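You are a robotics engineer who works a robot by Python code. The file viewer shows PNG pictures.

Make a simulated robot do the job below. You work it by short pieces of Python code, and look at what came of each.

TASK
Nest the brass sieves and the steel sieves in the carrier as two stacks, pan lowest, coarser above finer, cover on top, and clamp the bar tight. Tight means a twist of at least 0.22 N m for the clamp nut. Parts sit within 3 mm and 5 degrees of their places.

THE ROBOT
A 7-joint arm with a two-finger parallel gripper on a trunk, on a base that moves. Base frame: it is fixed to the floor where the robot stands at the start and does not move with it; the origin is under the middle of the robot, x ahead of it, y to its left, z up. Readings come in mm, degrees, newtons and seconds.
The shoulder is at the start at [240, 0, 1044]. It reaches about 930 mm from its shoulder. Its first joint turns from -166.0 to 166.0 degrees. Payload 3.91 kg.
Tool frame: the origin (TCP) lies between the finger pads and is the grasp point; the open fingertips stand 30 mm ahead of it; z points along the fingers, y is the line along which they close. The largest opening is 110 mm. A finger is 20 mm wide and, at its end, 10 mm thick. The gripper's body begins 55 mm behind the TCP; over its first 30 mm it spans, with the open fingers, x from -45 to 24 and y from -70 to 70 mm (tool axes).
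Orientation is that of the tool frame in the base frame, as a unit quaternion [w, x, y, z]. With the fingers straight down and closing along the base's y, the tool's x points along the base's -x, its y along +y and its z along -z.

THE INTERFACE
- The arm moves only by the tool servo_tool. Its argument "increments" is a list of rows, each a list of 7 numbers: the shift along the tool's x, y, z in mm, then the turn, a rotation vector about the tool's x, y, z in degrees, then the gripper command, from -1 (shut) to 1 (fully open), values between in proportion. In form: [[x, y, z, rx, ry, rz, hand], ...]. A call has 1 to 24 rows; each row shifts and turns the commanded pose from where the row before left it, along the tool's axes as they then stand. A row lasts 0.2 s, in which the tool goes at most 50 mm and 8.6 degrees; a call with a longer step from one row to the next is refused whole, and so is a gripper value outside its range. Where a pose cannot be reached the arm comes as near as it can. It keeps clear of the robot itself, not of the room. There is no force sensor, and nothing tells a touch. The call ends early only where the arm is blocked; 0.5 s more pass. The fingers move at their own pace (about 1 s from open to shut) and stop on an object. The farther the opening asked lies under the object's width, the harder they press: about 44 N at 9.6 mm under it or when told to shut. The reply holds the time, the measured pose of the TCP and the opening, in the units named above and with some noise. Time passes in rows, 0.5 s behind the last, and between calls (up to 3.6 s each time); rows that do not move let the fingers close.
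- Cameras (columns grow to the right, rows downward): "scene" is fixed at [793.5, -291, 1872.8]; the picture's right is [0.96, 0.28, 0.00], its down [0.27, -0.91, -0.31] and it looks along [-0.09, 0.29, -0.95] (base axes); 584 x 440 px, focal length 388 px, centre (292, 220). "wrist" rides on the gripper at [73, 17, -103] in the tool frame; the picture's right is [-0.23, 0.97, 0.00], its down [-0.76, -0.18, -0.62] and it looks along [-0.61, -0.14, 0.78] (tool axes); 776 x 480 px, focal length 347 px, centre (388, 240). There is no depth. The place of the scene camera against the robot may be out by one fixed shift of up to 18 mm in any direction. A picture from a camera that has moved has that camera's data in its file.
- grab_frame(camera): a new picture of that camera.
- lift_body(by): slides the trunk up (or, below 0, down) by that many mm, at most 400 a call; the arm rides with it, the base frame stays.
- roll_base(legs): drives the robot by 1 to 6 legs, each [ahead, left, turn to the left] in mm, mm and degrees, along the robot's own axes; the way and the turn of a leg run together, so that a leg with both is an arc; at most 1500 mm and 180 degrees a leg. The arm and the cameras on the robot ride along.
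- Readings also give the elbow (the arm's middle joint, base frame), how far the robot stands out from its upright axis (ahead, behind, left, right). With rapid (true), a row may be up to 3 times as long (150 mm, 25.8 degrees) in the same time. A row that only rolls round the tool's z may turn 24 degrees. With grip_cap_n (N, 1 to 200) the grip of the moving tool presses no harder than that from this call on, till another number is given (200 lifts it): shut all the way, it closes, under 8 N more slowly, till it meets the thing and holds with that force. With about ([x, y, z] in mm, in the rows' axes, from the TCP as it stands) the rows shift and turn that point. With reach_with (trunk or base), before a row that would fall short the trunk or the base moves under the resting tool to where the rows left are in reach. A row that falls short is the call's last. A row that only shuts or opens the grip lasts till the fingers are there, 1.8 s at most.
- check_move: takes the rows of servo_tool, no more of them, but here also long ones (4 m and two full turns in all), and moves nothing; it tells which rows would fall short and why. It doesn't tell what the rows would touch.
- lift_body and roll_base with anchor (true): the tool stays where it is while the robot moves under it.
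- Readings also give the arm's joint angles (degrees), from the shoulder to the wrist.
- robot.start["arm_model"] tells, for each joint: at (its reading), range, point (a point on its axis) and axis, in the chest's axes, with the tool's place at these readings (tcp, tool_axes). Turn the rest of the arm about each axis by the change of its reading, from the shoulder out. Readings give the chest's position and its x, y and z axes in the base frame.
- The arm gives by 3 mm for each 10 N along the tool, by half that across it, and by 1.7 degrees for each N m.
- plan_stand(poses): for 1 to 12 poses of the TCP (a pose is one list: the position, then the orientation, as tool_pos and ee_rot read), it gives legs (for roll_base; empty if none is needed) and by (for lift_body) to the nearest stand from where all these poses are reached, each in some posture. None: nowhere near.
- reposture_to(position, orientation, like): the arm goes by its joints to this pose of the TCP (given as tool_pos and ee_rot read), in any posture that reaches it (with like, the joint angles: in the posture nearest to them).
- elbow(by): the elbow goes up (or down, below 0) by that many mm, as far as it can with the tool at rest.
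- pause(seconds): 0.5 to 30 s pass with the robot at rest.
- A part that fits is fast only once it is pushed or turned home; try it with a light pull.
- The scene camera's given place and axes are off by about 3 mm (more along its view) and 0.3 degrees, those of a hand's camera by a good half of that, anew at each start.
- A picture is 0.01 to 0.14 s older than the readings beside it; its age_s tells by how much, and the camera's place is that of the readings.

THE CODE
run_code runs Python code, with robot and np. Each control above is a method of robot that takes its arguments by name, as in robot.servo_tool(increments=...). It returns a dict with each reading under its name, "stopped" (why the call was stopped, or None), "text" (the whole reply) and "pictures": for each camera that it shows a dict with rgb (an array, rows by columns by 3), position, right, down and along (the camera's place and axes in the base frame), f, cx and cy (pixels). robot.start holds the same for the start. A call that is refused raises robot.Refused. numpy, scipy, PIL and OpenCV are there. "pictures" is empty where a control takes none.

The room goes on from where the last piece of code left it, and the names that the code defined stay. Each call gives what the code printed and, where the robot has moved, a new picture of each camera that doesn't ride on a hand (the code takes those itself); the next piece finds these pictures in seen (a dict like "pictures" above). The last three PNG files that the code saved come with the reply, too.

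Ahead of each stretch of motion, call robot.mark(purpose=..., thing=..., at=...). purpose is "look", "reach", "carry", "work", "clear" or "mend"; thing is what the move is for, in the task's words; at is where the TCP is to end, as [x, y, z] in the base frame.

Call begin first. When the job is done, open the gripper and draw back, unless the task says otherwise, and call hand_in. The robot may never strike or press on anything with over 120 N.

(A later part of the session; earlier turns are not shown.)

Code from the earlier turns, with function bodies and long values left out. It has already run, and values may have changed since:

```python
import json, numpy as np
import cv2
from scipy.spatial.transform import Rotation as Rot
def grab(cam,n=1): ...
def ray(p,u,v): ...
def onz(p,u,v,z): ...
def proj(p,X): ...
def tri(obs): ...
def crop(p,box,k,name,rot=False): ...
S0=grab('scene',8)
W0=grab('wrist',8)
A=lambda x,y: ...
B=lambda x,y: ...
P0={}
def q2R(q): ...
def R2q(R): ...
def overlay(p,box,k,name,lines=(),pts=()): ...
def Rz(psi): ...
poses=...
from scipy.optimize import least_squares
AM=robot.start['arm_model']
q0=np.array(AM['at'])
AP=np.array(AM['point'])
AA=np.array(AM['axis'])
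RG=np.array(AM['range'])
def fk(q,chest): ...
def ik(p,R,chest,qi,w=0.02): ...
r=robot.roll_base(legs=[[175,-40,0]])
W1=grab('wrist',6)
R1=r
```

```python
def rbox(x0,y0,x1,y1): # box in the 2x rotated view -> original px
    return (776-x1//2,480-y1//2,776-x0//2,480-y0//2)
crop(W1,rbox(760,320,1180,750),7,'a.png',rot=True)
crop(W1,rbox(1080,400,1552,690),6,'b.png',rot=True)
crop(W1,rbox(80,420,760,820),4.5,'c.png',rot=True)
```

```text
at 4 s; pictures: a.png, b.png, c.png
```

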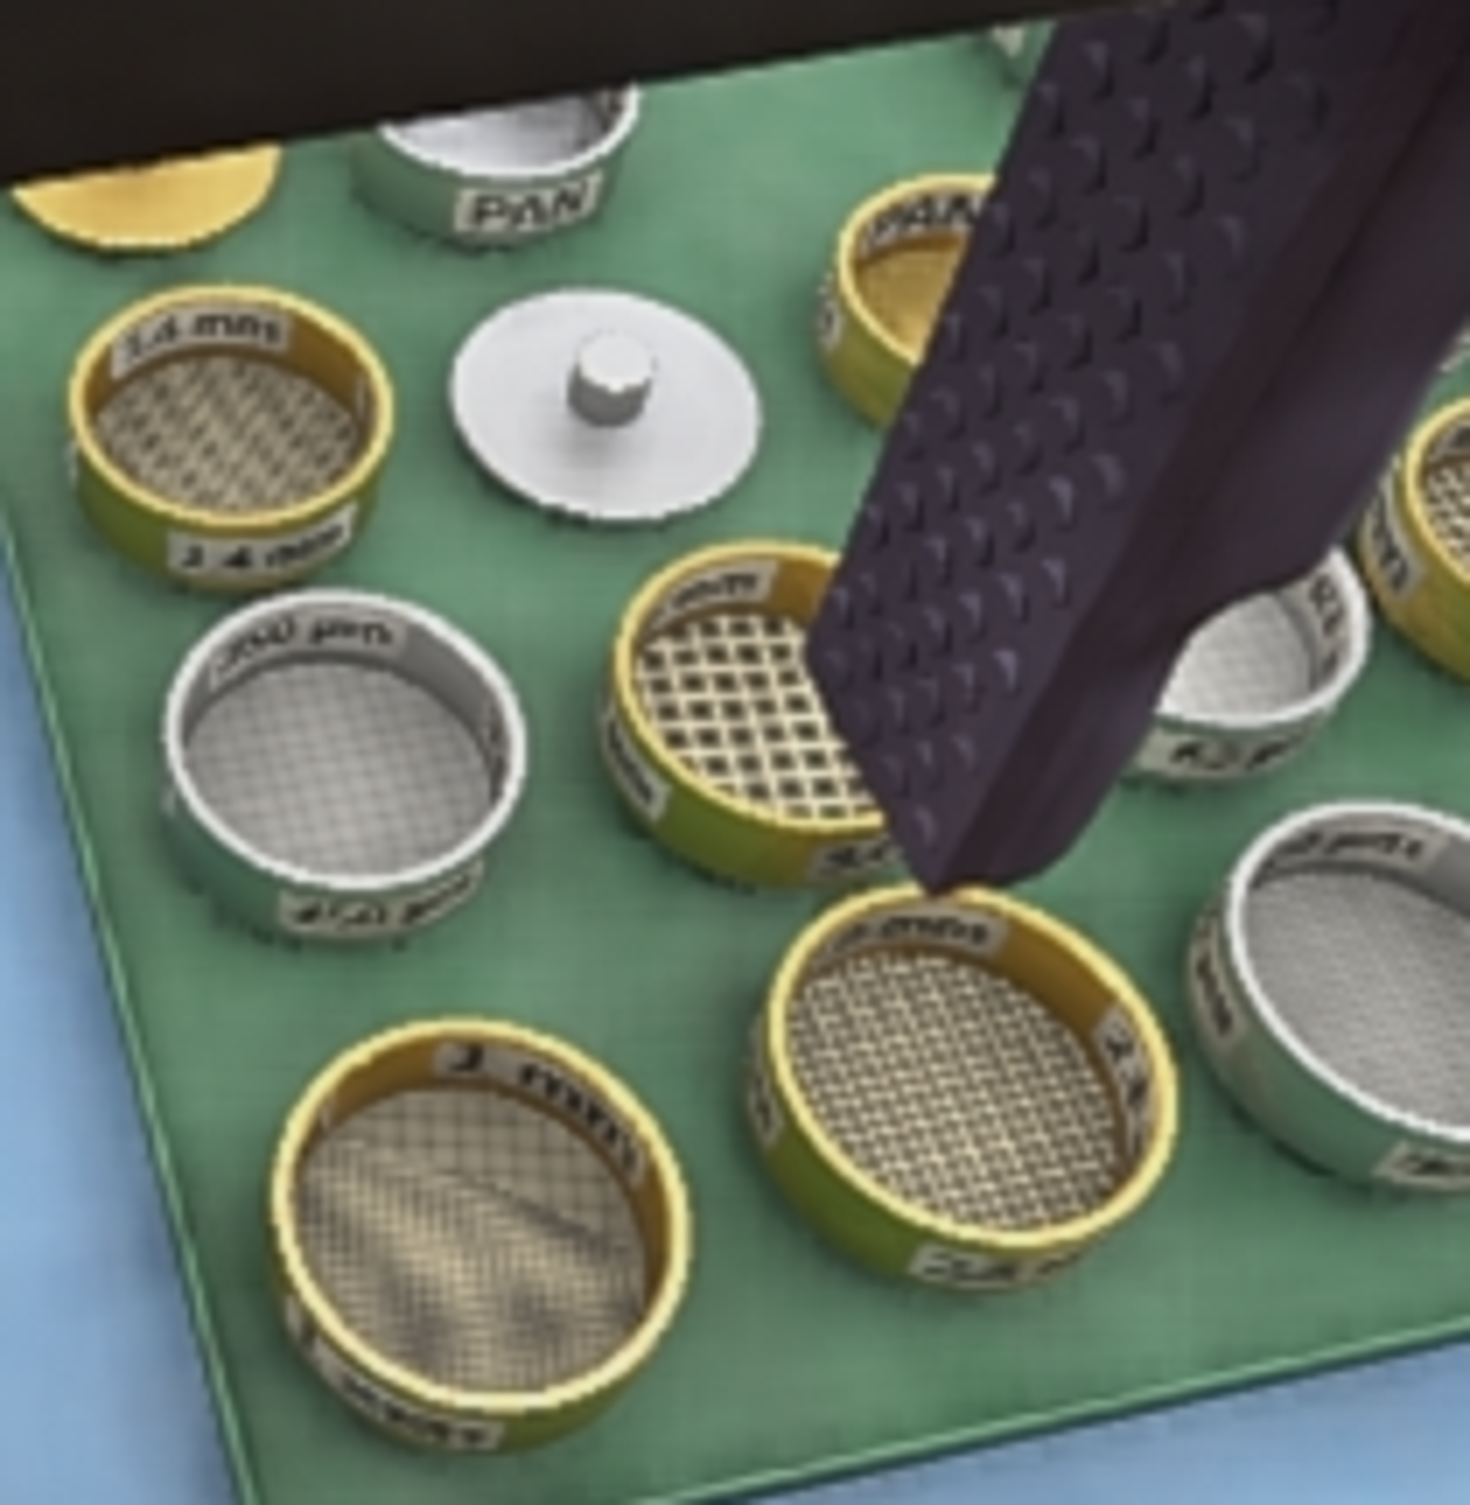

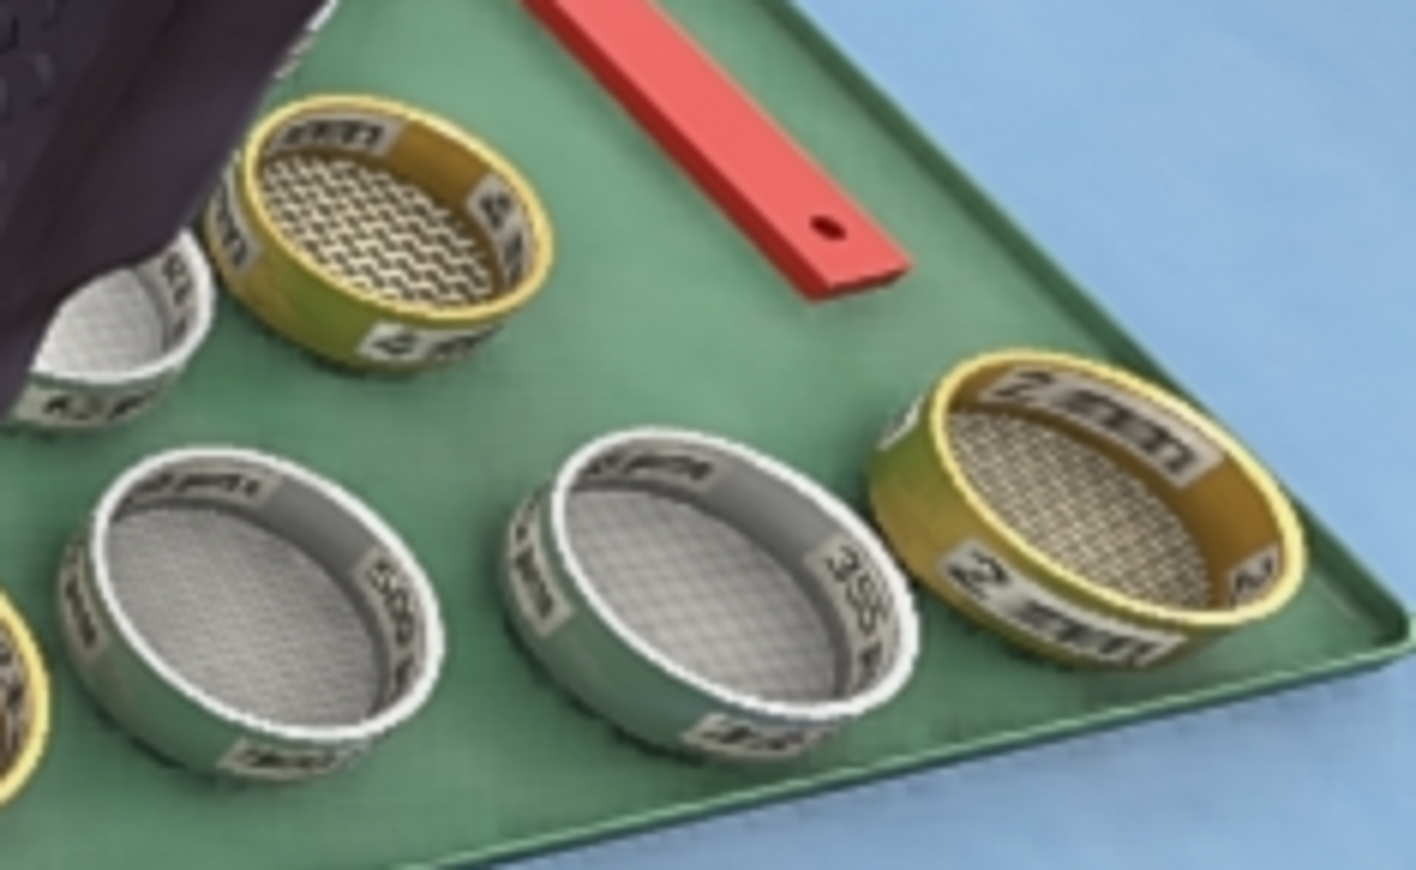

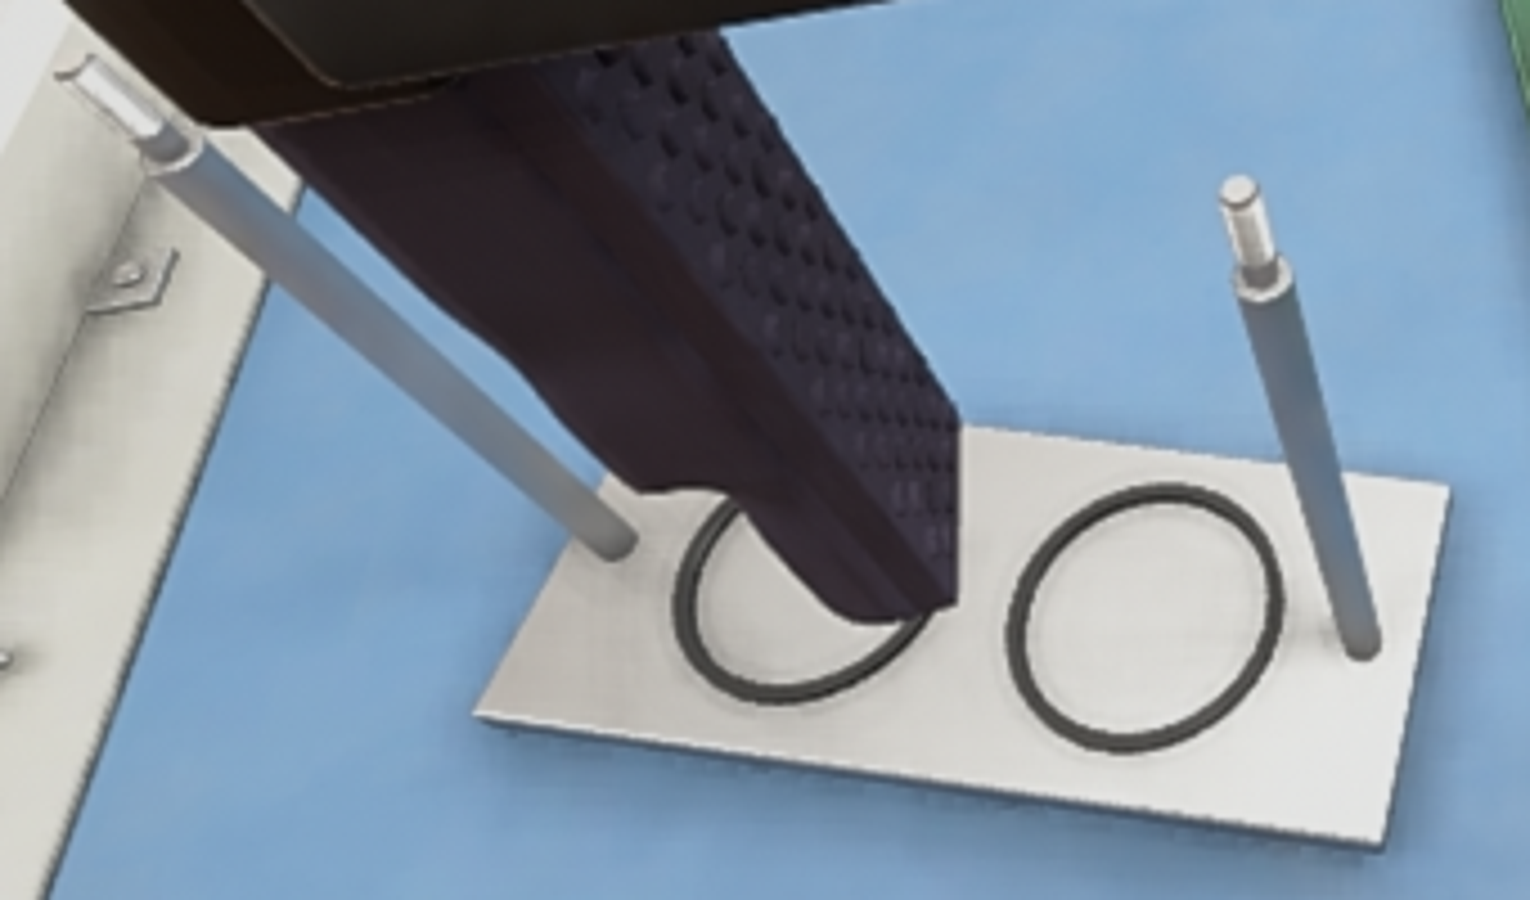

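```python
np.set_printoptions(precision=2,suppress=True,linewidth=160)
for i in range(5):
    g=robot.grab_frame(camera='wrist');p=g['pictures']['wrist']
    print(p['position'],np.round(p['right']*1000,1),np.round(p['along']*1000,1),p['age_s'])
print(g['text'],g['taken'])
for rr,pp in [(robot.start,robot.start['pictures']['wrist']),(R1,W1)]:
    Rt=q2R(rr['ee_rot']);print(Rt.T@(pp['position']-rr['tool_pos']),1000*Rt.T@np.stack([pp['right'],pp['down'],pp['along']],1))
print(robot.check_move(increments=[[-170,-160,60,0,0,-110,1]]))
```

```text
[ 549.6  198.  1271.4] [229.  973.4   0.2] [ 605.3 -142.2 -783.2] 0.104
[ 549.6  198.  1271.4] [229.  973.4   0.2] [ 605.3 -142.2 -783.2] 0.104
[ 549.6  198.  1271.4] [229.  973.4   0.2] [ 605.3 -142.2 -783.2] 0.104
[ 549.6  198.  1271.4] [229.  973.4   0.2] [ 605.3 -142.2 -783.2] 0.104
[ 549.6  198.  1271.4] [229.  973.4   0.2] [ 605.3 -142.2 -783.2] 0.104
taken 
[  72.9    15.7  -101.65] [[-228.3  -759.85 -608.66]
 [ 973.6  -178.5  -142.3 ]
 [  -0.56 -625.12  780.58]]
[  72.74   16.05 -104.15] [[-227.05 -761.41 -607.15]
 [ 973.86 -177.98 -140.99]
 [  -0.66 -623.32  781.99]]
{'stopped': None, 'text': 'every row is in reach', 'every row is in reach': '', 'pictures': {}}
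at 4 s; pictures: scene
```

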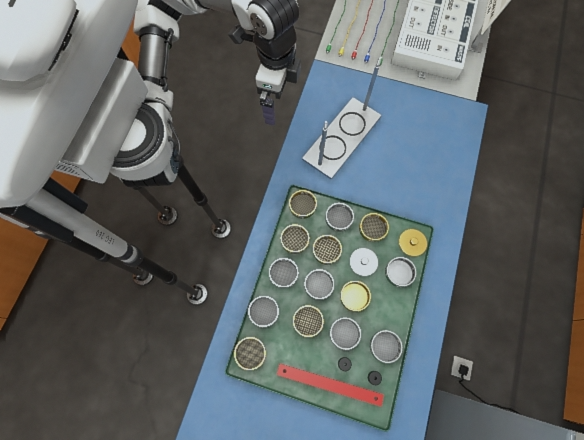

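```python
LOG=[(robot.start,robot.start['pictures']['wrist']),(R1,W1)]
def camR(p):
    M=np.stack([p['right'],p['down'],p['along']],1);U,_,V=np.linalg.svd(M);return U@V
def mount():
    ts=[];Rs=[]
    for rr,pp in LOG:
        Rt=q2R(rr['ee_rot']);ts.append(Rt.T@(pp['position']-rr['tool_pos']));Rs.append(Rt.T@camR(pp))
    return np.mean(ts,0),Rot.from_matrix(Rs).mean().as_matrix()
MT,MR=mount(); MT=np.array([72.8,16.7,-102.9])
def toolpose(p):
    Rt=camR(p)@MR.T; return p['position']-Rt@MT,Rt
def yaw(R): return np.degrees(np.arctan2(R[1,0],R[0,0]))
def tilt(R): return np.degrees(Rot.from_matrix(R@Rz(yaw(R)).T).as_rotvec())[:2]
class St: pass
ST=St(); ST.p,ST.R=toolpose(W1); ST.psi=-180+0.1; ST.h=1.0; ST.r=R1
def hw(w): return w/55.-1
def rows_from(poses,p0,R0):
    rows=[];p=p0;R=R0
    for pn,Rn,h in poses:
        rows.append([float(x) for x in np.r_[R.T@(pn-p),np.degrees(Rot.from_matrix(R.T@Rn).as_rotvec()),h]]);p,R=pn,Rn
    return rows
def curve(pts,rad):
    pts=[np.array(x,float) for x in pts];out=[pts[0]]
    for i in range(1,len(pts)-1):
        a,b,c=pts[i-1],pts[i],pts[i+1]
        la=np.linalg.norm((b-a)[:3]);lc=np.linalg.norm((c-b)[:3])
        ri=rad[i-1] if hasattr(rad,'__len__') else rad
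        fa=min(ri/max(la,1e-6),0.5 if i>1 else 0.9);fc=min(ri/max(lc,1e-6),0.5 if i<len(pts)-2 else 0.9)
        s=b+(a-b)*fa;e=b+(c-b)*fc
        out+=list(np.linspace(out[-1],s,40)[1:])
        out+=[(1-t)**2*s+2*t*(1-t)*b+t*t*e for t in np.linspace(0,1,40)[1:]]
    out+=list(np.linspace(out[-1],pts[-1],40)[1:])
    return np.array(out)
def plan(wps,rad=60,v=45,w=8.0,acc=16,vend=8,v0=10):
    # wps: (x,y,z,psi,opening); returns sampled way points, one a row
    C=curve([np.r_[ST.p,ST.psi,(ST.h+1)*55]]+[np.array(x,float) for x in wps],rad)
    d=np.diff(C,axis=0);ds=np.maximum(np.linalg.norm(d[:,:3],axis=1),np.abs(d[:,3])*v/w)+1e-9
    s=np.r_[0,np.cumsum(ds)];Ltot=s[-1]
    n=1
    while True:
        st=np.array([min(v,v0+acc*i,vend+acc*(n-1-i)) for i in range(n)],float)
        if st.sum()>=Ltot: break
        n+=1
    ss=np.cumsum(st)*Ltot/st.sum()
    return np.stack([np.interp(ss,s,C[:,k]) for k in range(5)],1)
def run(Q,Rfix=None,quiet=False,**kw):
    for i in range(0,len(Q),24):
        q=Q[i:i+24]
        poses=[(x[:3],Rz(x[3]),float(np.clip(hw(x[4]),-1,1))) for x in q]
        r=robot.servo_tool(increments=rows_from(poses,ST.p,ST.R),**kw)
        ST.p,ST.R,ST.h=poses[-1];ST.psi=q[-1][3];ST.r=r
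        if r['stopped']: print('STOPPED',r['stopped'],r['text']);break
    W=grab('wrist');LOG.append((r,W));ST.W=W
    t,Rt=toolpose(W);ST.t=t;ST.Rt=Rt
    if not quiet: print('cmd',ST.p,round(ST.psi,2),'is',t,round(yaw(Rt),2),'tilt',tilt(Rt),'w',r['width'],'q',r['joint angles'],'elbow',r['elbow'],'chest z',r['chest position'][2],'t',r['t'])
    return W
print(ST.p,yaw(ST.R))
Q=plan([(780,70,1110,-60,110)]);print(len(Q))
W2=run(Q)
print(ST.r['text'])
crop(W2,(0,0,776,480),2,'a.png',rot=True)
```

```text
[ 622.06  181.23 1168.27] 179.9217018779202
18
cmd [ 780.   70. 1110.] -60.0 is [ 779.63   69.41 1111.38] -60.12 tilt [ 0.15 -0.29] w 110.4 q [-82.3, 109.6, 74.3, 121.3, 65.6, 92.5, 17.8] elbow [492.4, 287.8, 1285.2] chest z 1154.7 t 7.6
t: 7.6
tool_pos: [779.7, 70.4, 1110.7]
ee_rot: [-0.003, 0.865, -0.502, 0.001]
width: 110.4
joint angles: [-82.3, 109.6, 74.3, 121.3, 65.6, 92.5, 17.8]
elbow: [492.4, 287.8, 1285.2]
joints allow a turn about the tool's z of: [160.0, -20.0]
trunk travel left (down, up): [-671.0, 12.0]
robot x, y, heading: [171.0, -42.5, 0.0]
stands out: [673.0, 340.0, 405.0, 340.0]
chest position: [312.2, -40.6, 1154.7]
chest axes: [[1.0, -0.0023, 0.0], [0.0023, 1.0, 0.0], [0.0, 0.0, 1.0]]
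at 8 s; pictures: scene, a.png
```

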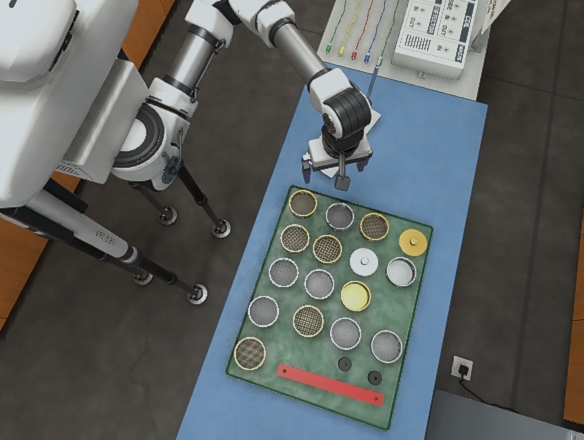

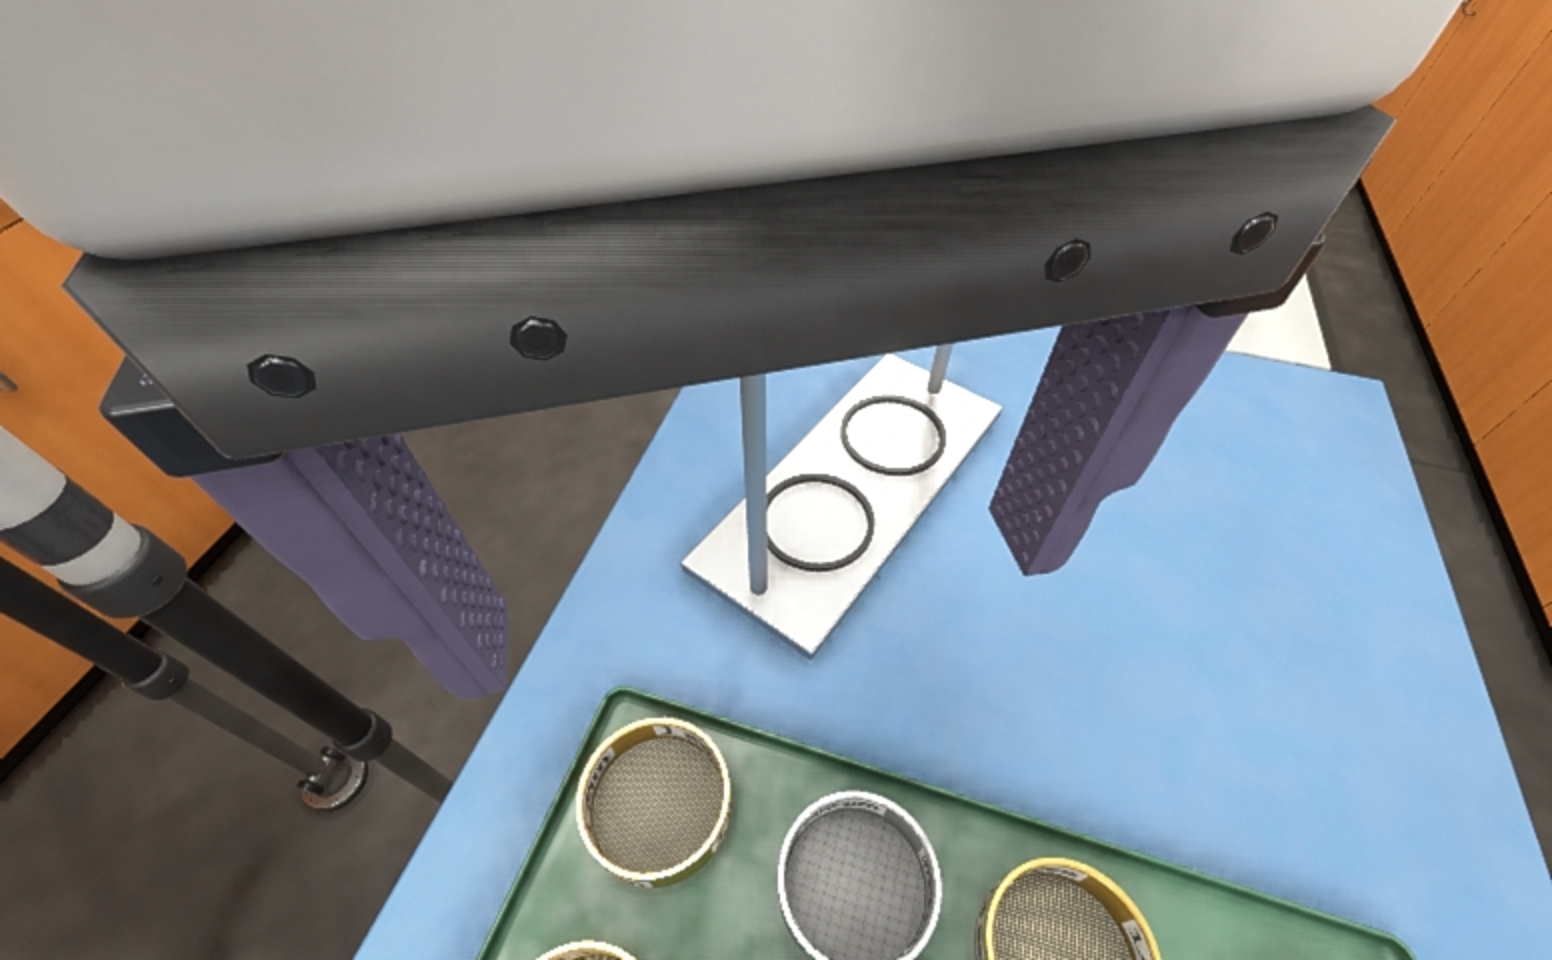

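```python
def chk(Q):
    poses=[(x[:3],Rz(x[3]),float(np.clip(hw(x[4]),-1,1))) for x in Q[:24]]
    return robot.check_move(increments=rows_from(poses,ST.p,ST.R))['text']
Q=plan([(900,-100,1010,30,104),(916,-122,945,45,100)],rad=50);print(len(Q));c=chk(Q);print(c)
if 'every row' in c:
    W3=run(Q)
    print(ST.r['text'])
    crop(W3,(0,0,776,480),2,'a.png',rot=True)
```

```text
16
every row is in reach
cmd [ 916. -122.  945.] 45.0 is [ 917.07 -123.24  945.32] 45.14 tilt [ 0.21 -0.03] w 100.0 q [-39.9, 103.8, 102.4, 101.2, 78.5, 75.6, -103.6] elbow [703.9, 159.0, 1235.4] chest z 1154.7 t 11.7
t: 11.7
tool_pos: [916.5, -121.4, 946.4]
ee_rot: [0.0, 0.923, 0.384, 0.0]
width: 100.0
joint angles: [-39.9, 103.8, 102.4, 101.2, 78.5, 75.6, -103.6]
elbow: [703.9, 159.0, 1235.4]
joints allow a turn about the tool's z of: [270.0, -70.0]
trunk travel left (down, up): [-671.0, 12.0]
robot x, y, heading: [171.0, -42.5, 0.0]
stands out: [835.0, 340.0, 340.0, 340.0]
chest position: [312.4, -40.5, 1154.7]
chest axes: [[1.0, -0.0023, -0.0001], [0.0023, 1.0, -0.0001], [0.0001, 0.0001, 1.0]]
at 12 s; pictures: scene, a.png
```

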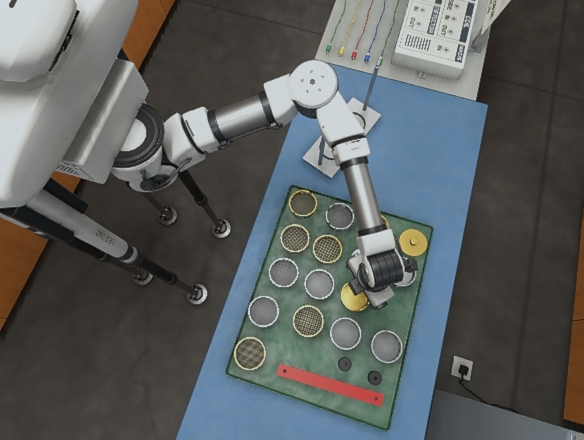

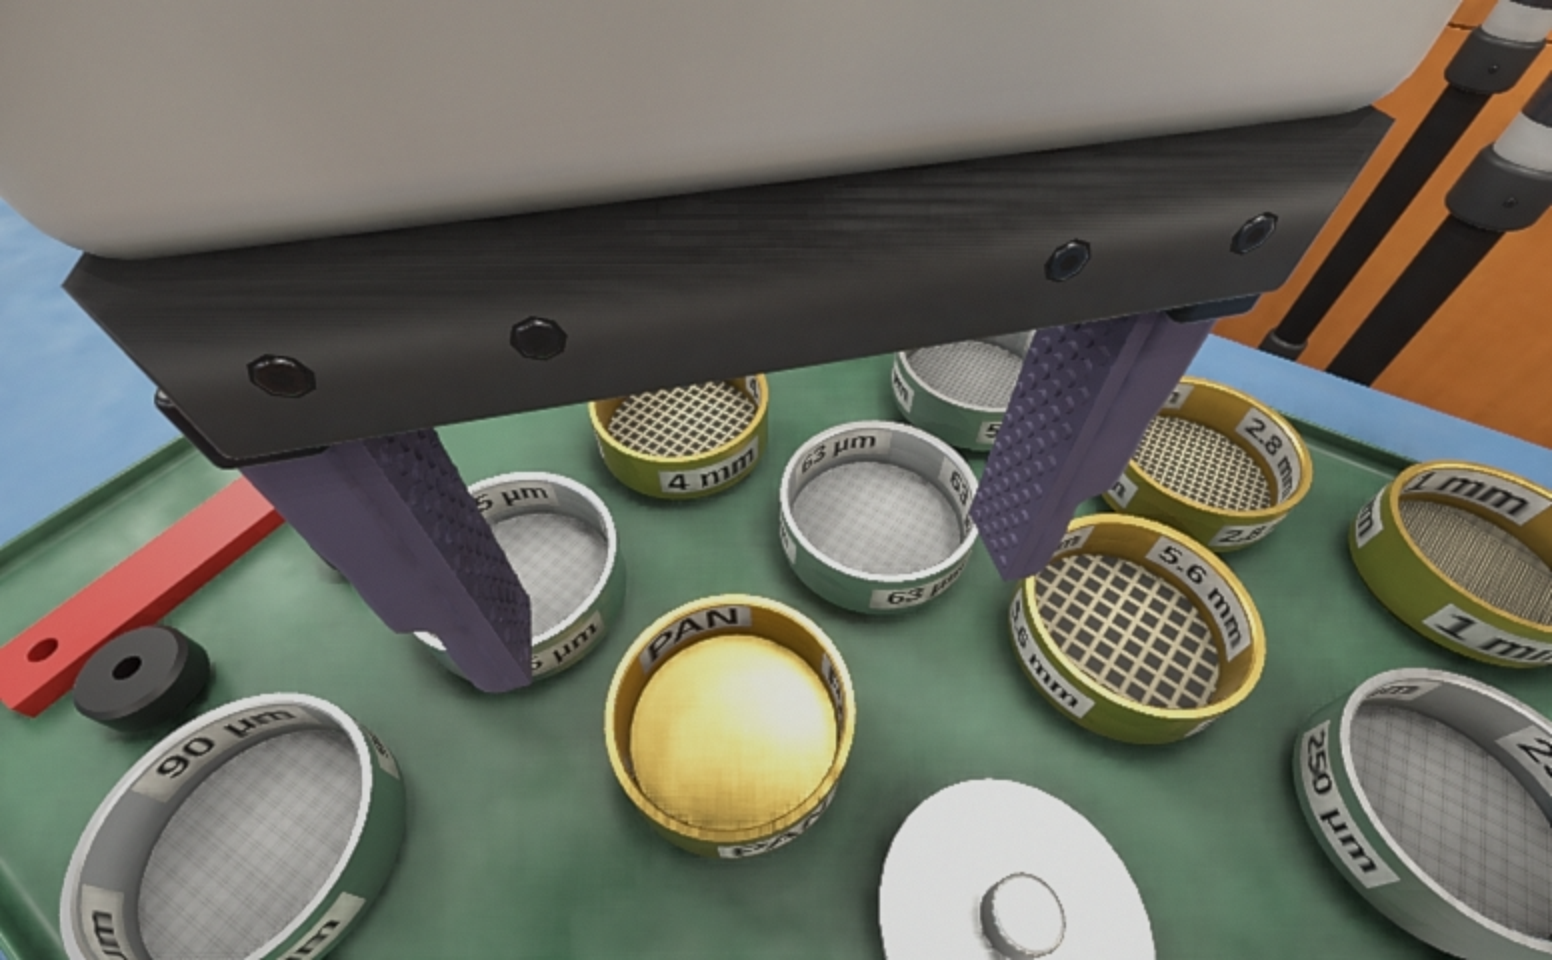

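```python
from scipy.ndimage import map_coordinates,gaussian_filter
def RV(x,y): return (776-x/2-.5,480-y/2-.5)
print(tri([(W1,*RV(897,668)),(W2,*RV(655,799))]))
print(tri([(W1,*RV(858,533)),(W2,*RV(860,878))]))
print(tri([(W1,*RV(693,794)),(W2,*RV(682,565)),(W0,425.7,247.8)]))
print(tri([(W1,*RV(724,637)),(W2,*RV(812,651))]))
print(tri([(W1,*RV(291,738)),(W2,*RV(890,354))]))
for n in ['b1','b4','s3','bpan','b3']: print(n,P0[n])
print(onz(W3,*RV(730,714),837),onz(W3,*RV(880,500),837))
def circ(c,r,z,n=60,a0=0):
    a=np.linspace(0,2*np.pi,n)+a0;return np.stack([c[0]+r*np.cos(a),c[1]+r*np.sin(a),np.full(n,z)],1)
crop(W3,rbox(590,570,880,880),10,'a.png',rot=True)
crop(W3,rbox(760,400,1290,760),6,'b.png',rot=True)
crop(W3,rbox(0,440,640,780),5,'c.png',rot=True)
```

```text
(array([715.76,  73.24, 825.89]), [array([-0.9, -0.4]), array([-1.1,  0.8])])
(array([825.57,  67.4 , 828.38]), [array([-0.2, -0.1]), array([-0.3,  0.2])])
(array([672.2 , 219.83, 811.08]), [array([-1.5, -0.4]), array([-1.3,  1.2]), array([-0.2, -0.4])])
(array([771.79, 182.87, 812.2 ]), [array([-0.3, -0.2]), array([-0.4,  0.3])])
(array([766.26, 470.8 , 811.69]), [array([-0.6, -0.5]), array([-0.4,  0.4])])
b1 [712.98  87.25 837.  ]
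b4 [813.85 -22.39 837.  ]
s3 [ 817.31 -120.55  837.  ]
bpan [ 918.23 -123.72  837.  ]
b3 [720.51 -17.41 837.  ]
[ 922.87 -135.32  837.  ] [ 824.83 -133.14  837.  ]
at 12 s; pictures: a.png, b.png, c.png
```

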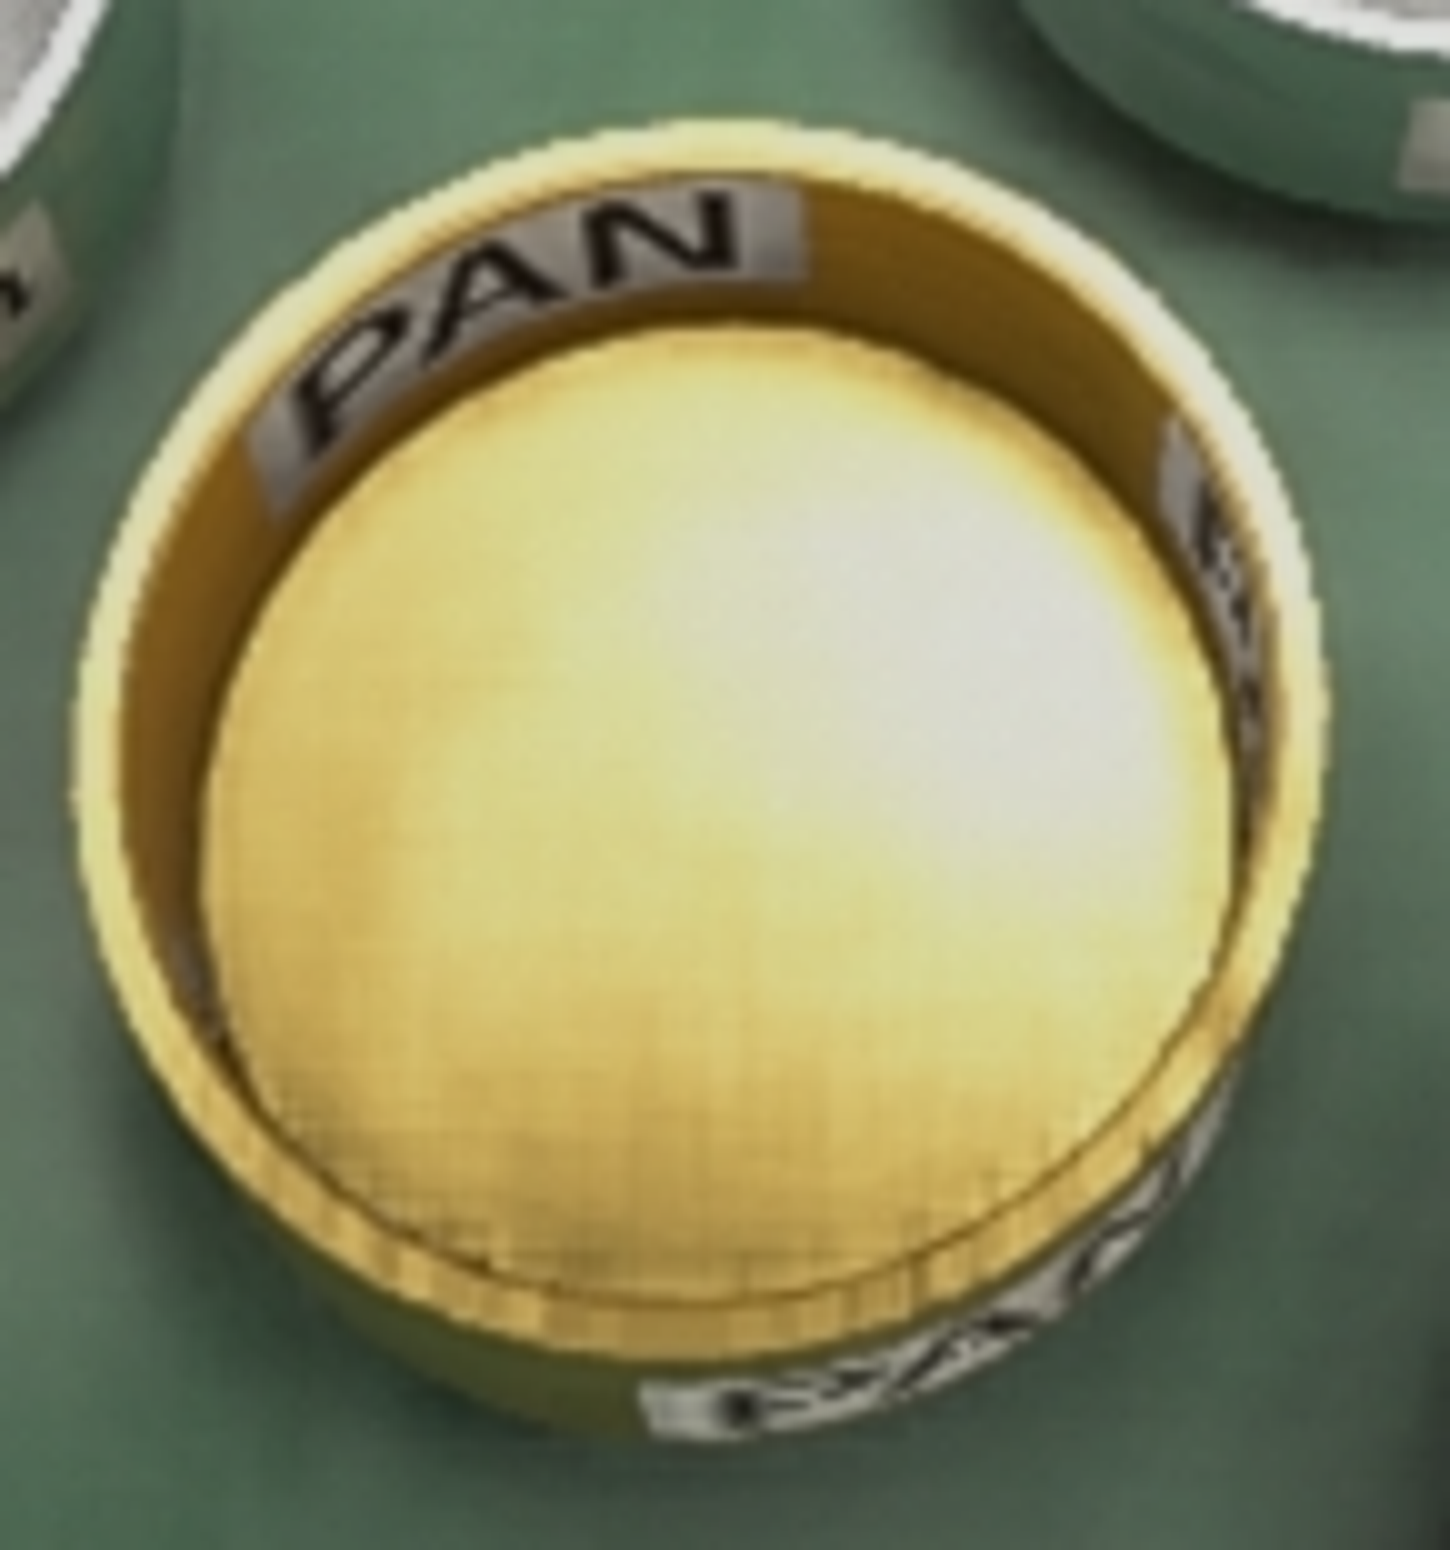

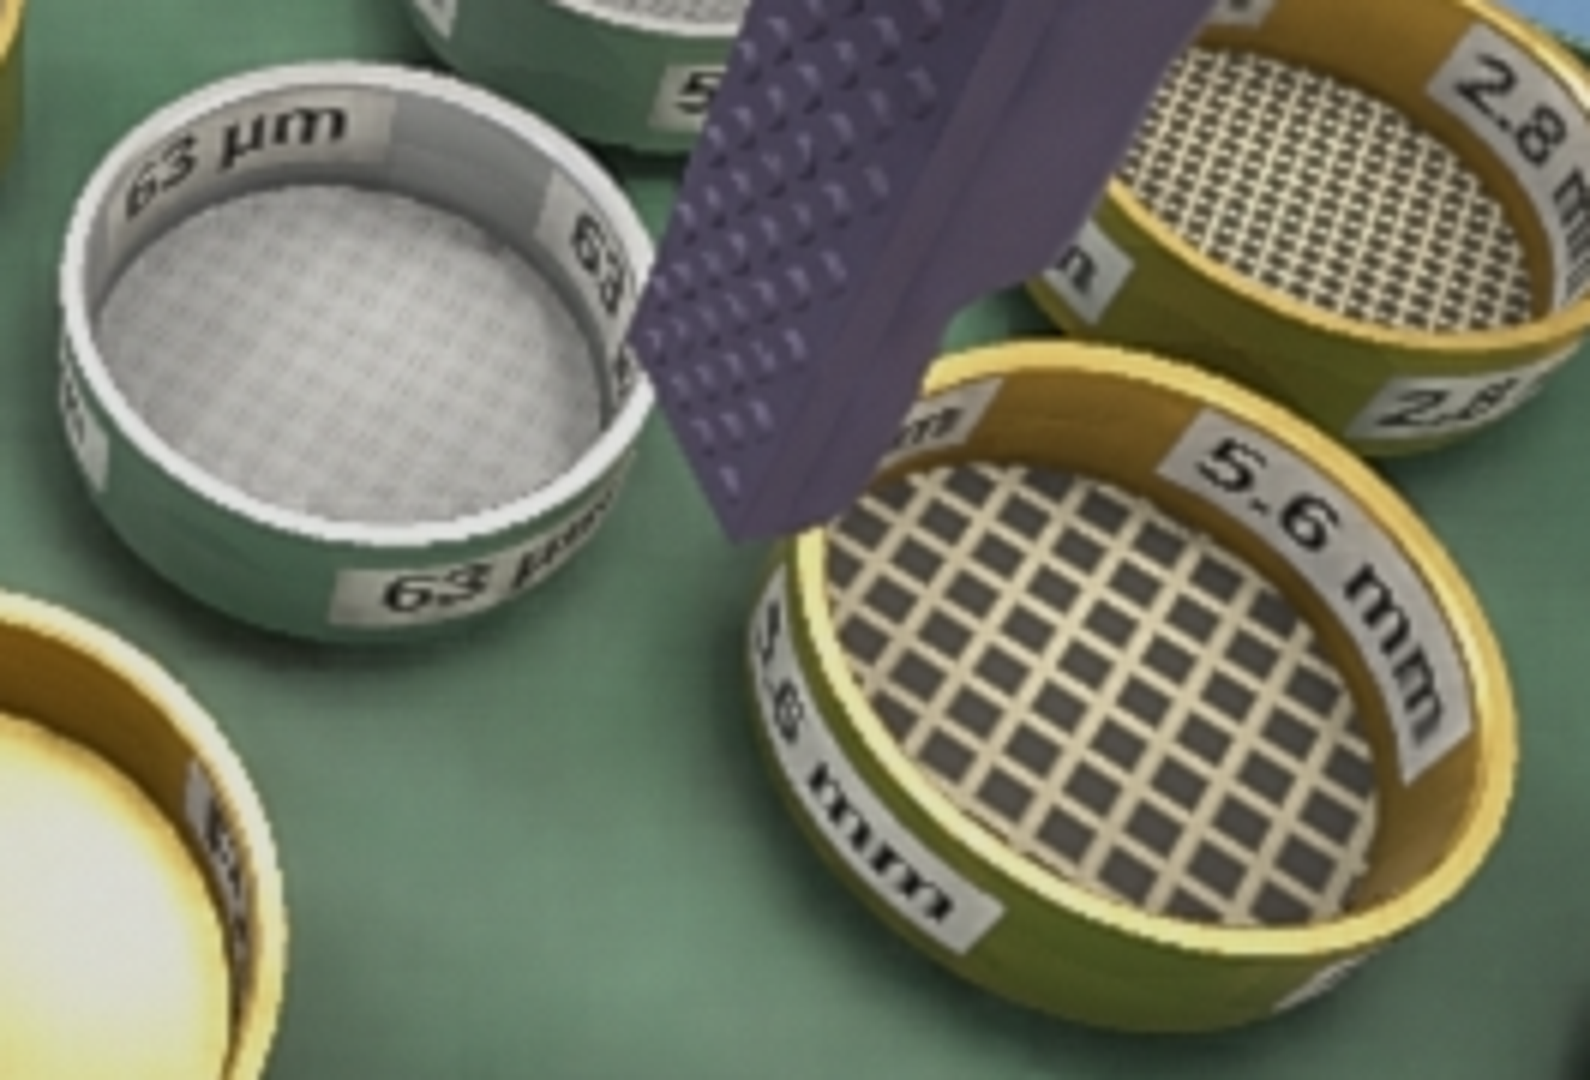

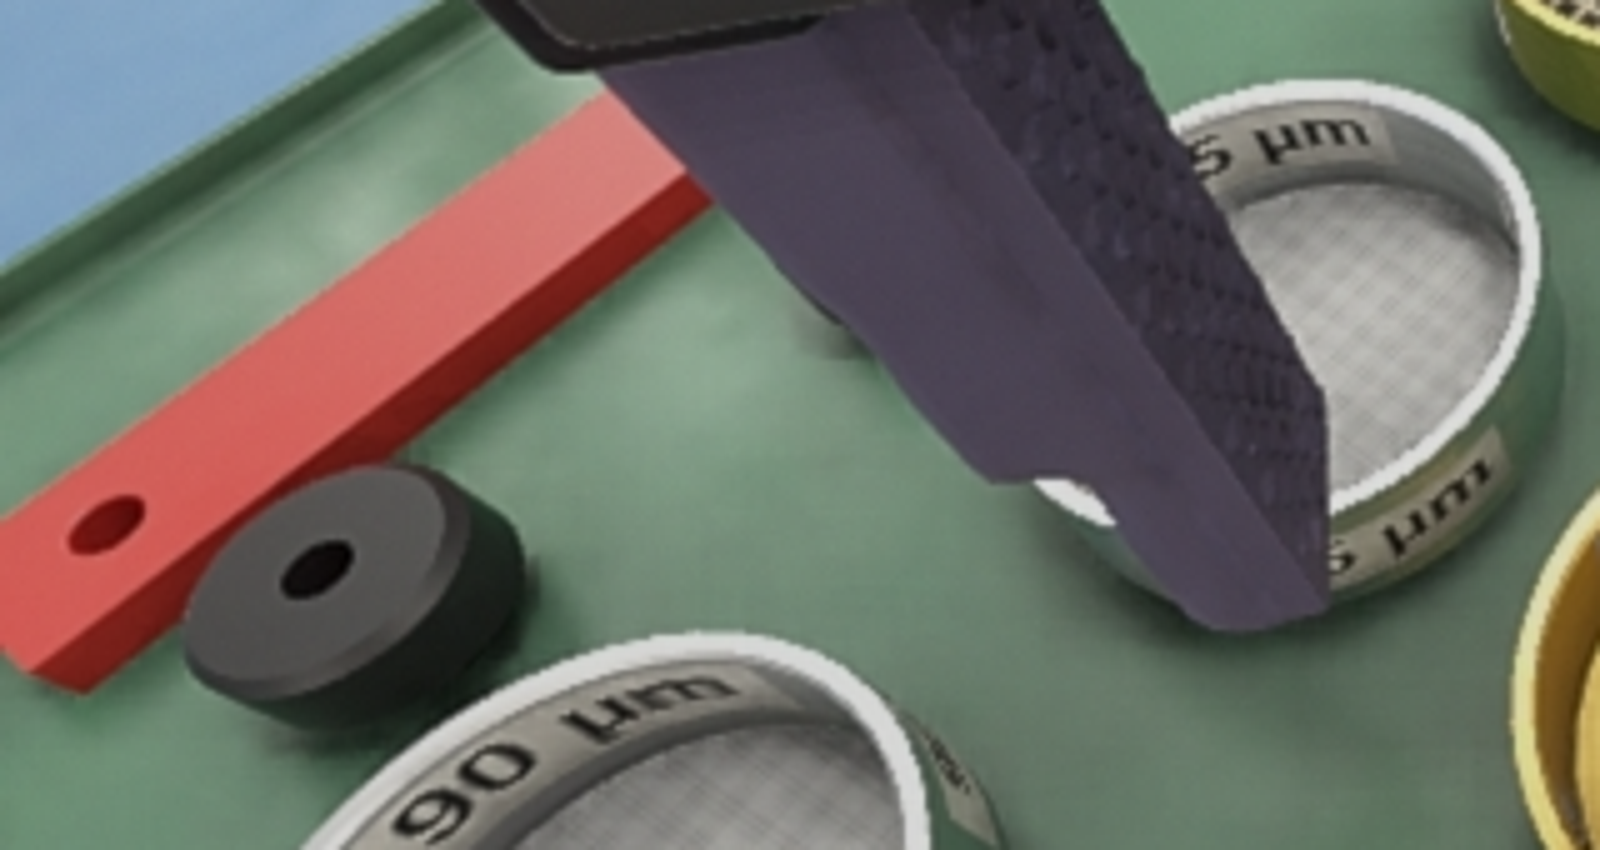

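```python
for W,w in [(W0,110.4),(W1,110.4),(W2,110.4),(W3,100.)]: W['w']=w
CAL=np.zeros(6)  # mount correction: dt (tool axes), drot (deg, tool axes)
def cal(W,c=None):
    c=CAL if c is None else c
    t,Rt=toolpose(W)
    Rc=Rt@Rot.from_rotvec(np.radians(c[3:6])).as_matrix()@MR
    p=dict(W);p['position']=t+Rt@(MT+c[:3]);p['right'],p['down'],p['along']=Rc.T
    p['cx']=W['cx']-.5;p['cy']=W['cy']-.5
    return p
def gmask(W,extra=()):
    m=np.ones((480,776),np.uint8)
    body=np.array([RV(*q) for q in [(0,-5),(-5,200),(55,285),(95,410),(160,485),(240,475),(1300,318),(1335,235),(1402,118),(1470,-5)]])
    cv2.fillPoly(m,[body.astype(np.int32)],0)
    t,Rt=toolpose(W);p=cal(W);w=W['w']/2
    for s in (1,-1):
        for (z0,z1,th,hx) in [(-55,12,20,13),(0,32,12,12)]:
            P=np.array([[x,s*y,z] for x in(-hx,hx) for y in (w-1,w+th) for z in (z0,z1)])
            cv2.fillConvexPoly(m,cv2.convexHull(proj(p,t+P@Rt.T).astype(np.int32)),0)
    for P in extra:
        cv2.fillConvexPoly(m,cv2.convexHull(proj(p,P).astype(np.int32)),0)
    m=cv2.erode(m,np.ones((5,5),np.uint8));m[:3]=0;m[-3:]=0;m[:,:3]=0;m[:,-3:]=0
    return m
def samp(I,uv): return map_coordinates(I,[uv[...,1],uv[...,0]],order=1,mode='nearest')
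def inmask(m,uv):
    u=np.round(uv[...,0]).astype(int);v=np.round(uv[...,1]).astype(int)
    ok=(u>=0)&(u<m.shape[1])&(v>=0)&(v<m.shape[0]);o=np.zeros(u.shape,bool);o[ok]=m[v[ok],u[ok]]>0;return o
def coarse(p,I,m,c,z,r=38.5,rng=10,step=1.0,sign=1,dr=3.5):
    best=(-1e9,c)
    for dx in np.arange(-rng,rng+.01,step):
        for dy in np.arange(-rng,rng+.01,step):
            cc=(c[0]+dx,c[1]+dy);u0=proj(p,circ(cc,r,z,72));ok=inmask(m,u0)
            if ok.sum()<15: continue
            a=samp(I,u0);s=np.minimum(sign*(a-samp(I,proj(p,circ(cc,r+dr,z,72)))),sign*(a-samp(I,proj(p,circ(cc,r-dr,z,72)))))
            s=np.clip(s,-20,60)[ok].sum()
            if s>best[0]: best=(s,cc)
    return np.array(best[1]),best[0]
def edges3(p,I,m,P,Pout,k=2.5,sign=1,thr=8):
    u=proj(p,P);tg=np.gradient(u,axis=0);n=np.stack([tg[:,1],-tg[:,0]],1);n/=np.linalg.norm(n,axis=1)[:,None]+1e-9
    n*=np.sign(np.sum(n*(proj(p,Pout)-u),1))[:,None]
    s=np.arange(-k-.5,k+.51,.25);uv=u[:,None]+s[None,:,None]*n[:,None]
    pr=map_coordinates(I,[uv[...,1],uv[...,0]],order=3,mode='nearest')
    g=sign*(pr[:,:-4]-pr[:,4:]);sc=s[2:-2];j=g.argmax(1);out=[]
    ok=inmask(m,uv).all(1)&((P-p['position'])@p['along']>10)
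    for i in range(len(u)):
        if not ok[i] or j[i] in (0,len(sc)-1) or g[i,j[i]]<thr: continue
        a,b,c=g[i,j[i]-1:j[i]+2];o=sc[j[i]]+.25*.5*(a-c)/(a-2*b+c-1e-9)
        out.append(u[i]+o*n[i])
    return np.array(out).reshape(-1,2)
def edges(p,I,m,c,r,z,k=2.5,sign=1,n=100,thr=8): return edges3(p,I,m,circ(c,r,z,n),circ(c,r+1,z,n),k,sign,thr)
def backz(p,uv,z):
    d=p['along']+np.outer((uv[:,0]-p['cx'])/p['f'],p['right'])+np.outer((uv[:,1]-p['cy'])/p['f'],p['down'])
    return p['position']+d*((z-p['position'][2])/d[:,2])[:,None]
def cres(p,uv,c,r,z):
    X=backz(p,uv,z);d=X[:,:2]-c[:2];rr=np.linalg.norm(d,axis=1);n=d/rr[:,None]
    # to pixels
    Jx=backz(p,uv+[1,0],z)[:,:2]-X[:,:2];Jy=backz(p,uv+[0,1],z)[:,:2]-X[:,:2]
    return (rr-r)/np.hypot((Jx*n).sum(1),(Jy*n).sum(1))
def chan(W): return gaussian_filter(W['rgb'][...,0].astype(float),0.6)
names=['b1','b2','b3','b4','b5','b6','bpan','s1','s2','s3','s4','s5','s6','span']
POS={n:P0[n][:2]+[2,-12] for n in names}
ZR=828.
VIEWS=[W0,W1,W2,W3];OBS=[]
for vi,W in enumerate(VIEWS):
    p=cal(W);I=chan(W);m=gmask(W)
    for n in names:
        if inmask(m,proj(p,circ(POS[n],39,ZR))).mean()<0.45: continue
        c,s=coarse(p,I,m,POS[n],ZR,rng=9,step=1)
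        e=edges(p,I,m,c,40.3,ZR)
        print(vi,n,c,round(s),len(e))
        if s>500: OBS.append([vi,n,e])
```

```text
0 b6 [ 705.71 -358.78] 2245 95
1 b1 [718.98  74.25] 4289 100
1 b2 [931.    64.28] 2527 96
1 b3 [726.51 -32.41] 3040 78
1 b4 [820.85 -37.39] 1488 53
1 b5 [ 822.63 -235.68] 1285 48
1 b6 [ 701.71 -355.78] 2866 100
1 s1 [829.86  66.64] 3050 100
1 s2 [ 723.87 -133.44] 3273 100
1 s4 [ 703.04 -246.37] 2913 100
2 b1 [712.98  74.25] 4320 100
2 b2 [926.    65.28] 2100 48
2 s1 [823.86  67.64] 3480 77
3 b1 [707.98  77.25] 2114 58
3 b3 [715.51 -32.41] 1703 50
3 b4 [810.85 -35.39] 2873 69
3 b5 [ 812.63 -238.68] 1538 38
3 bpan [ 918.23 -139.72] 2884 100
3 s1 [820.86  68.64] 2605 59
3 s3 [ 815.31 -136.55] 3418 83
3 s5 [ 914.55 -241.85] 1869 46
3 s6 [1025.42 -243.55] 3112 76
at 12 s; pictures: none, as the robot has not moved
```

```python
def bundle(OBS,free_pose=False,verbose=True):
    global CAL,ZR,RO
    ns=sorted(set(o[1] for o in OBS))
    x0=np.r_[CAL,ZR,RO,np.concatenate([POS[n] for n in ns]),np.zeros(6*len(VIEWS)) if free_pose else []]
    def f(x,split=False):
        ps=[cal(W,x[:6]+(x[8+2*len(ns)+6*i:][:6] if free_pose else 0)) for i,W in enumerate(VIEWS)]
        rs=[cres(ps[vi],e,x[8+2*ns.index(n):][:2],x[7],x[6]) for vi,n,e in OBS]
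        if split: return rs
        pri=[x[:3]/2*1.0,x[3:6]/0.2*1.0]
        if free_pose: pri.append((x[8+2*len(ns):].reshape(-1,6)/[.7,.7,.7,.1,.1,.1]).ravel())
        return np.concatenate(rs+pri)
    s=least_squares(f,x0,loss='soft_l1',f_scale=0.3,x_scale='jac')
    x=s.x;CAL=x[:6];ZR=x[6];RO=x[7]
    for i,n in enumerate(ns): POS[n]=x[8+2*i:10+2*i]
    if verbose:
        print('CAL',CAL,'ZR',ZR,'RO',RO)
        print([(o[0],o[1],round(float(np.median(np.abs(r))),2)) for o,r in zip(OBS,f(x,True))])
        if free_pose: print(x[8+2*len(ns):].reshape(-1,6))
    return x
RO=40.2
bundle(OBS)
for it in range(2):
    for o in OBS:
        W=VIEWS[o[0]];o[2]=edges(cal(W),chan(W),gmask(W),POS[o[1]],RO,ZR,k=2.)
    bundle(OBS)
print(POS)
overlay(cal(W3),(0,0,776,300),2,'a.png',[(circ(POS[n],RO,ZR),'red') for n in names if n not in('span','b2')])
overlay(cal(W1),(0,100,400,320),4,'b.png',[(circ(POS[n],RO,ZR),'red') for n in names])
```

```text
CAL [ 0.18 -0.82  0.03 -0.04  0.04  0.35] ZR 833.7505662376219 RO 39.16364427443917
[(0, 'b6', 0.18), (1, 'b1', 0.11), (1, 'b2', 0.25), (1, 'b3', 0.12), (1, 'b4', 0.18), (1, 'b5', 0.21), (1, 'b6', 0.14), (1, 's1', 0.11), (1, 's2', 0.08), (1, 's4', 0.08), (2, 'b1', 0.35), (2, 'b2', 0.24), (2, 's1', 0.12), (3, 'b1', 0.36), (3, 'b3', 0.12), (3, 'b4', 0.07), (3, 'b5', 0.12), (3, 'bpan', 0.13), (3, 's1', 0.09), (3, 's3', 0.09), (3, 's5', 0.06), (3, 's6', 0.15)]
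CAL [ 0.22 -0.84  0.03 -0.04  0.03  0.35] ZR 833.7874484075072 RO 39.16585372665874
[(0, 'b6', 0.18), (1, 'b1', 0.12), (1, 'b2', 0.25), (1, 'b3', 0.1), (1, 'b4', 0.17), (1, 'b5', 0.19), (1, 'b6', 0.16), (1, 's1', 0.11), (1, 's2', 0.07), (1, 's4', 0.08), (2, 'b1', 0.33), (2, 'b2', 0.23), (2, 's1', 0.11), (3, 'b1', 0.34), (3, 'b3', 0.11), (3, 'b4', 0.07), (3, 'b5', 0.13), (3, 'bpan', 0.12), (3, 's1', 0.09), (3, 's3', 0.09), (3, 's5', 0.06), (3, 's6', 0.15)]
CAL [ 0.22 -0.84  0.03 -0.04  0.03  0.35] ZR 833.7883109027812 RO 39.16593004223508
[(0, 'b6', 0.18), (1, 'b1', 0.12), (1, 'b2', 0.25), (1, 'b3', 0.1), (1, 'b4', 0.17), (1, 'b5', 0.19), (1, 'b6', 0.16), (1, 's1', 0.11), (1, 's2', 0.07), (1, 's4', 0.08), (2, 'b1', 0.33), (2, 'b2', 0.23), (2, 's1', 0.11), (3, 'b1', 0.34), (3, 'b3', 0.11), (3, 'b4', 0.07), (3, 'b5', 0.13), (3, 'bpan', 0.12), (3, 's1', 0.1), (3, 's3', 0.09), (3, 's5', 0.06), (3, 's6', 0.15)]
{'b1': array([715.48,  74.16]), 'b2': array([925.1 ,  63.68]), 'b3': array([722.22, -30.76]), 'b4': array([815.31, -35.26]), 'b5': array([ 815.67, -233.41]), 'b6': array([ 695.91, -350.11]), 'bpan': array([ 918.67, -137.01]), 's1': array([825.1 ,  66.34]), 's2': array([ 719.09, -130.47]), 's3': array([ 818.91, -133.66]), 's4': array([ 697.77, -241.79]), 's5': array([ 915.63, -236.84]), 's6': array([1023.11, -238.84]), 'span': array([1022.61,  -37.85])}
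at 12 s; pictures: a.png, b.png
```

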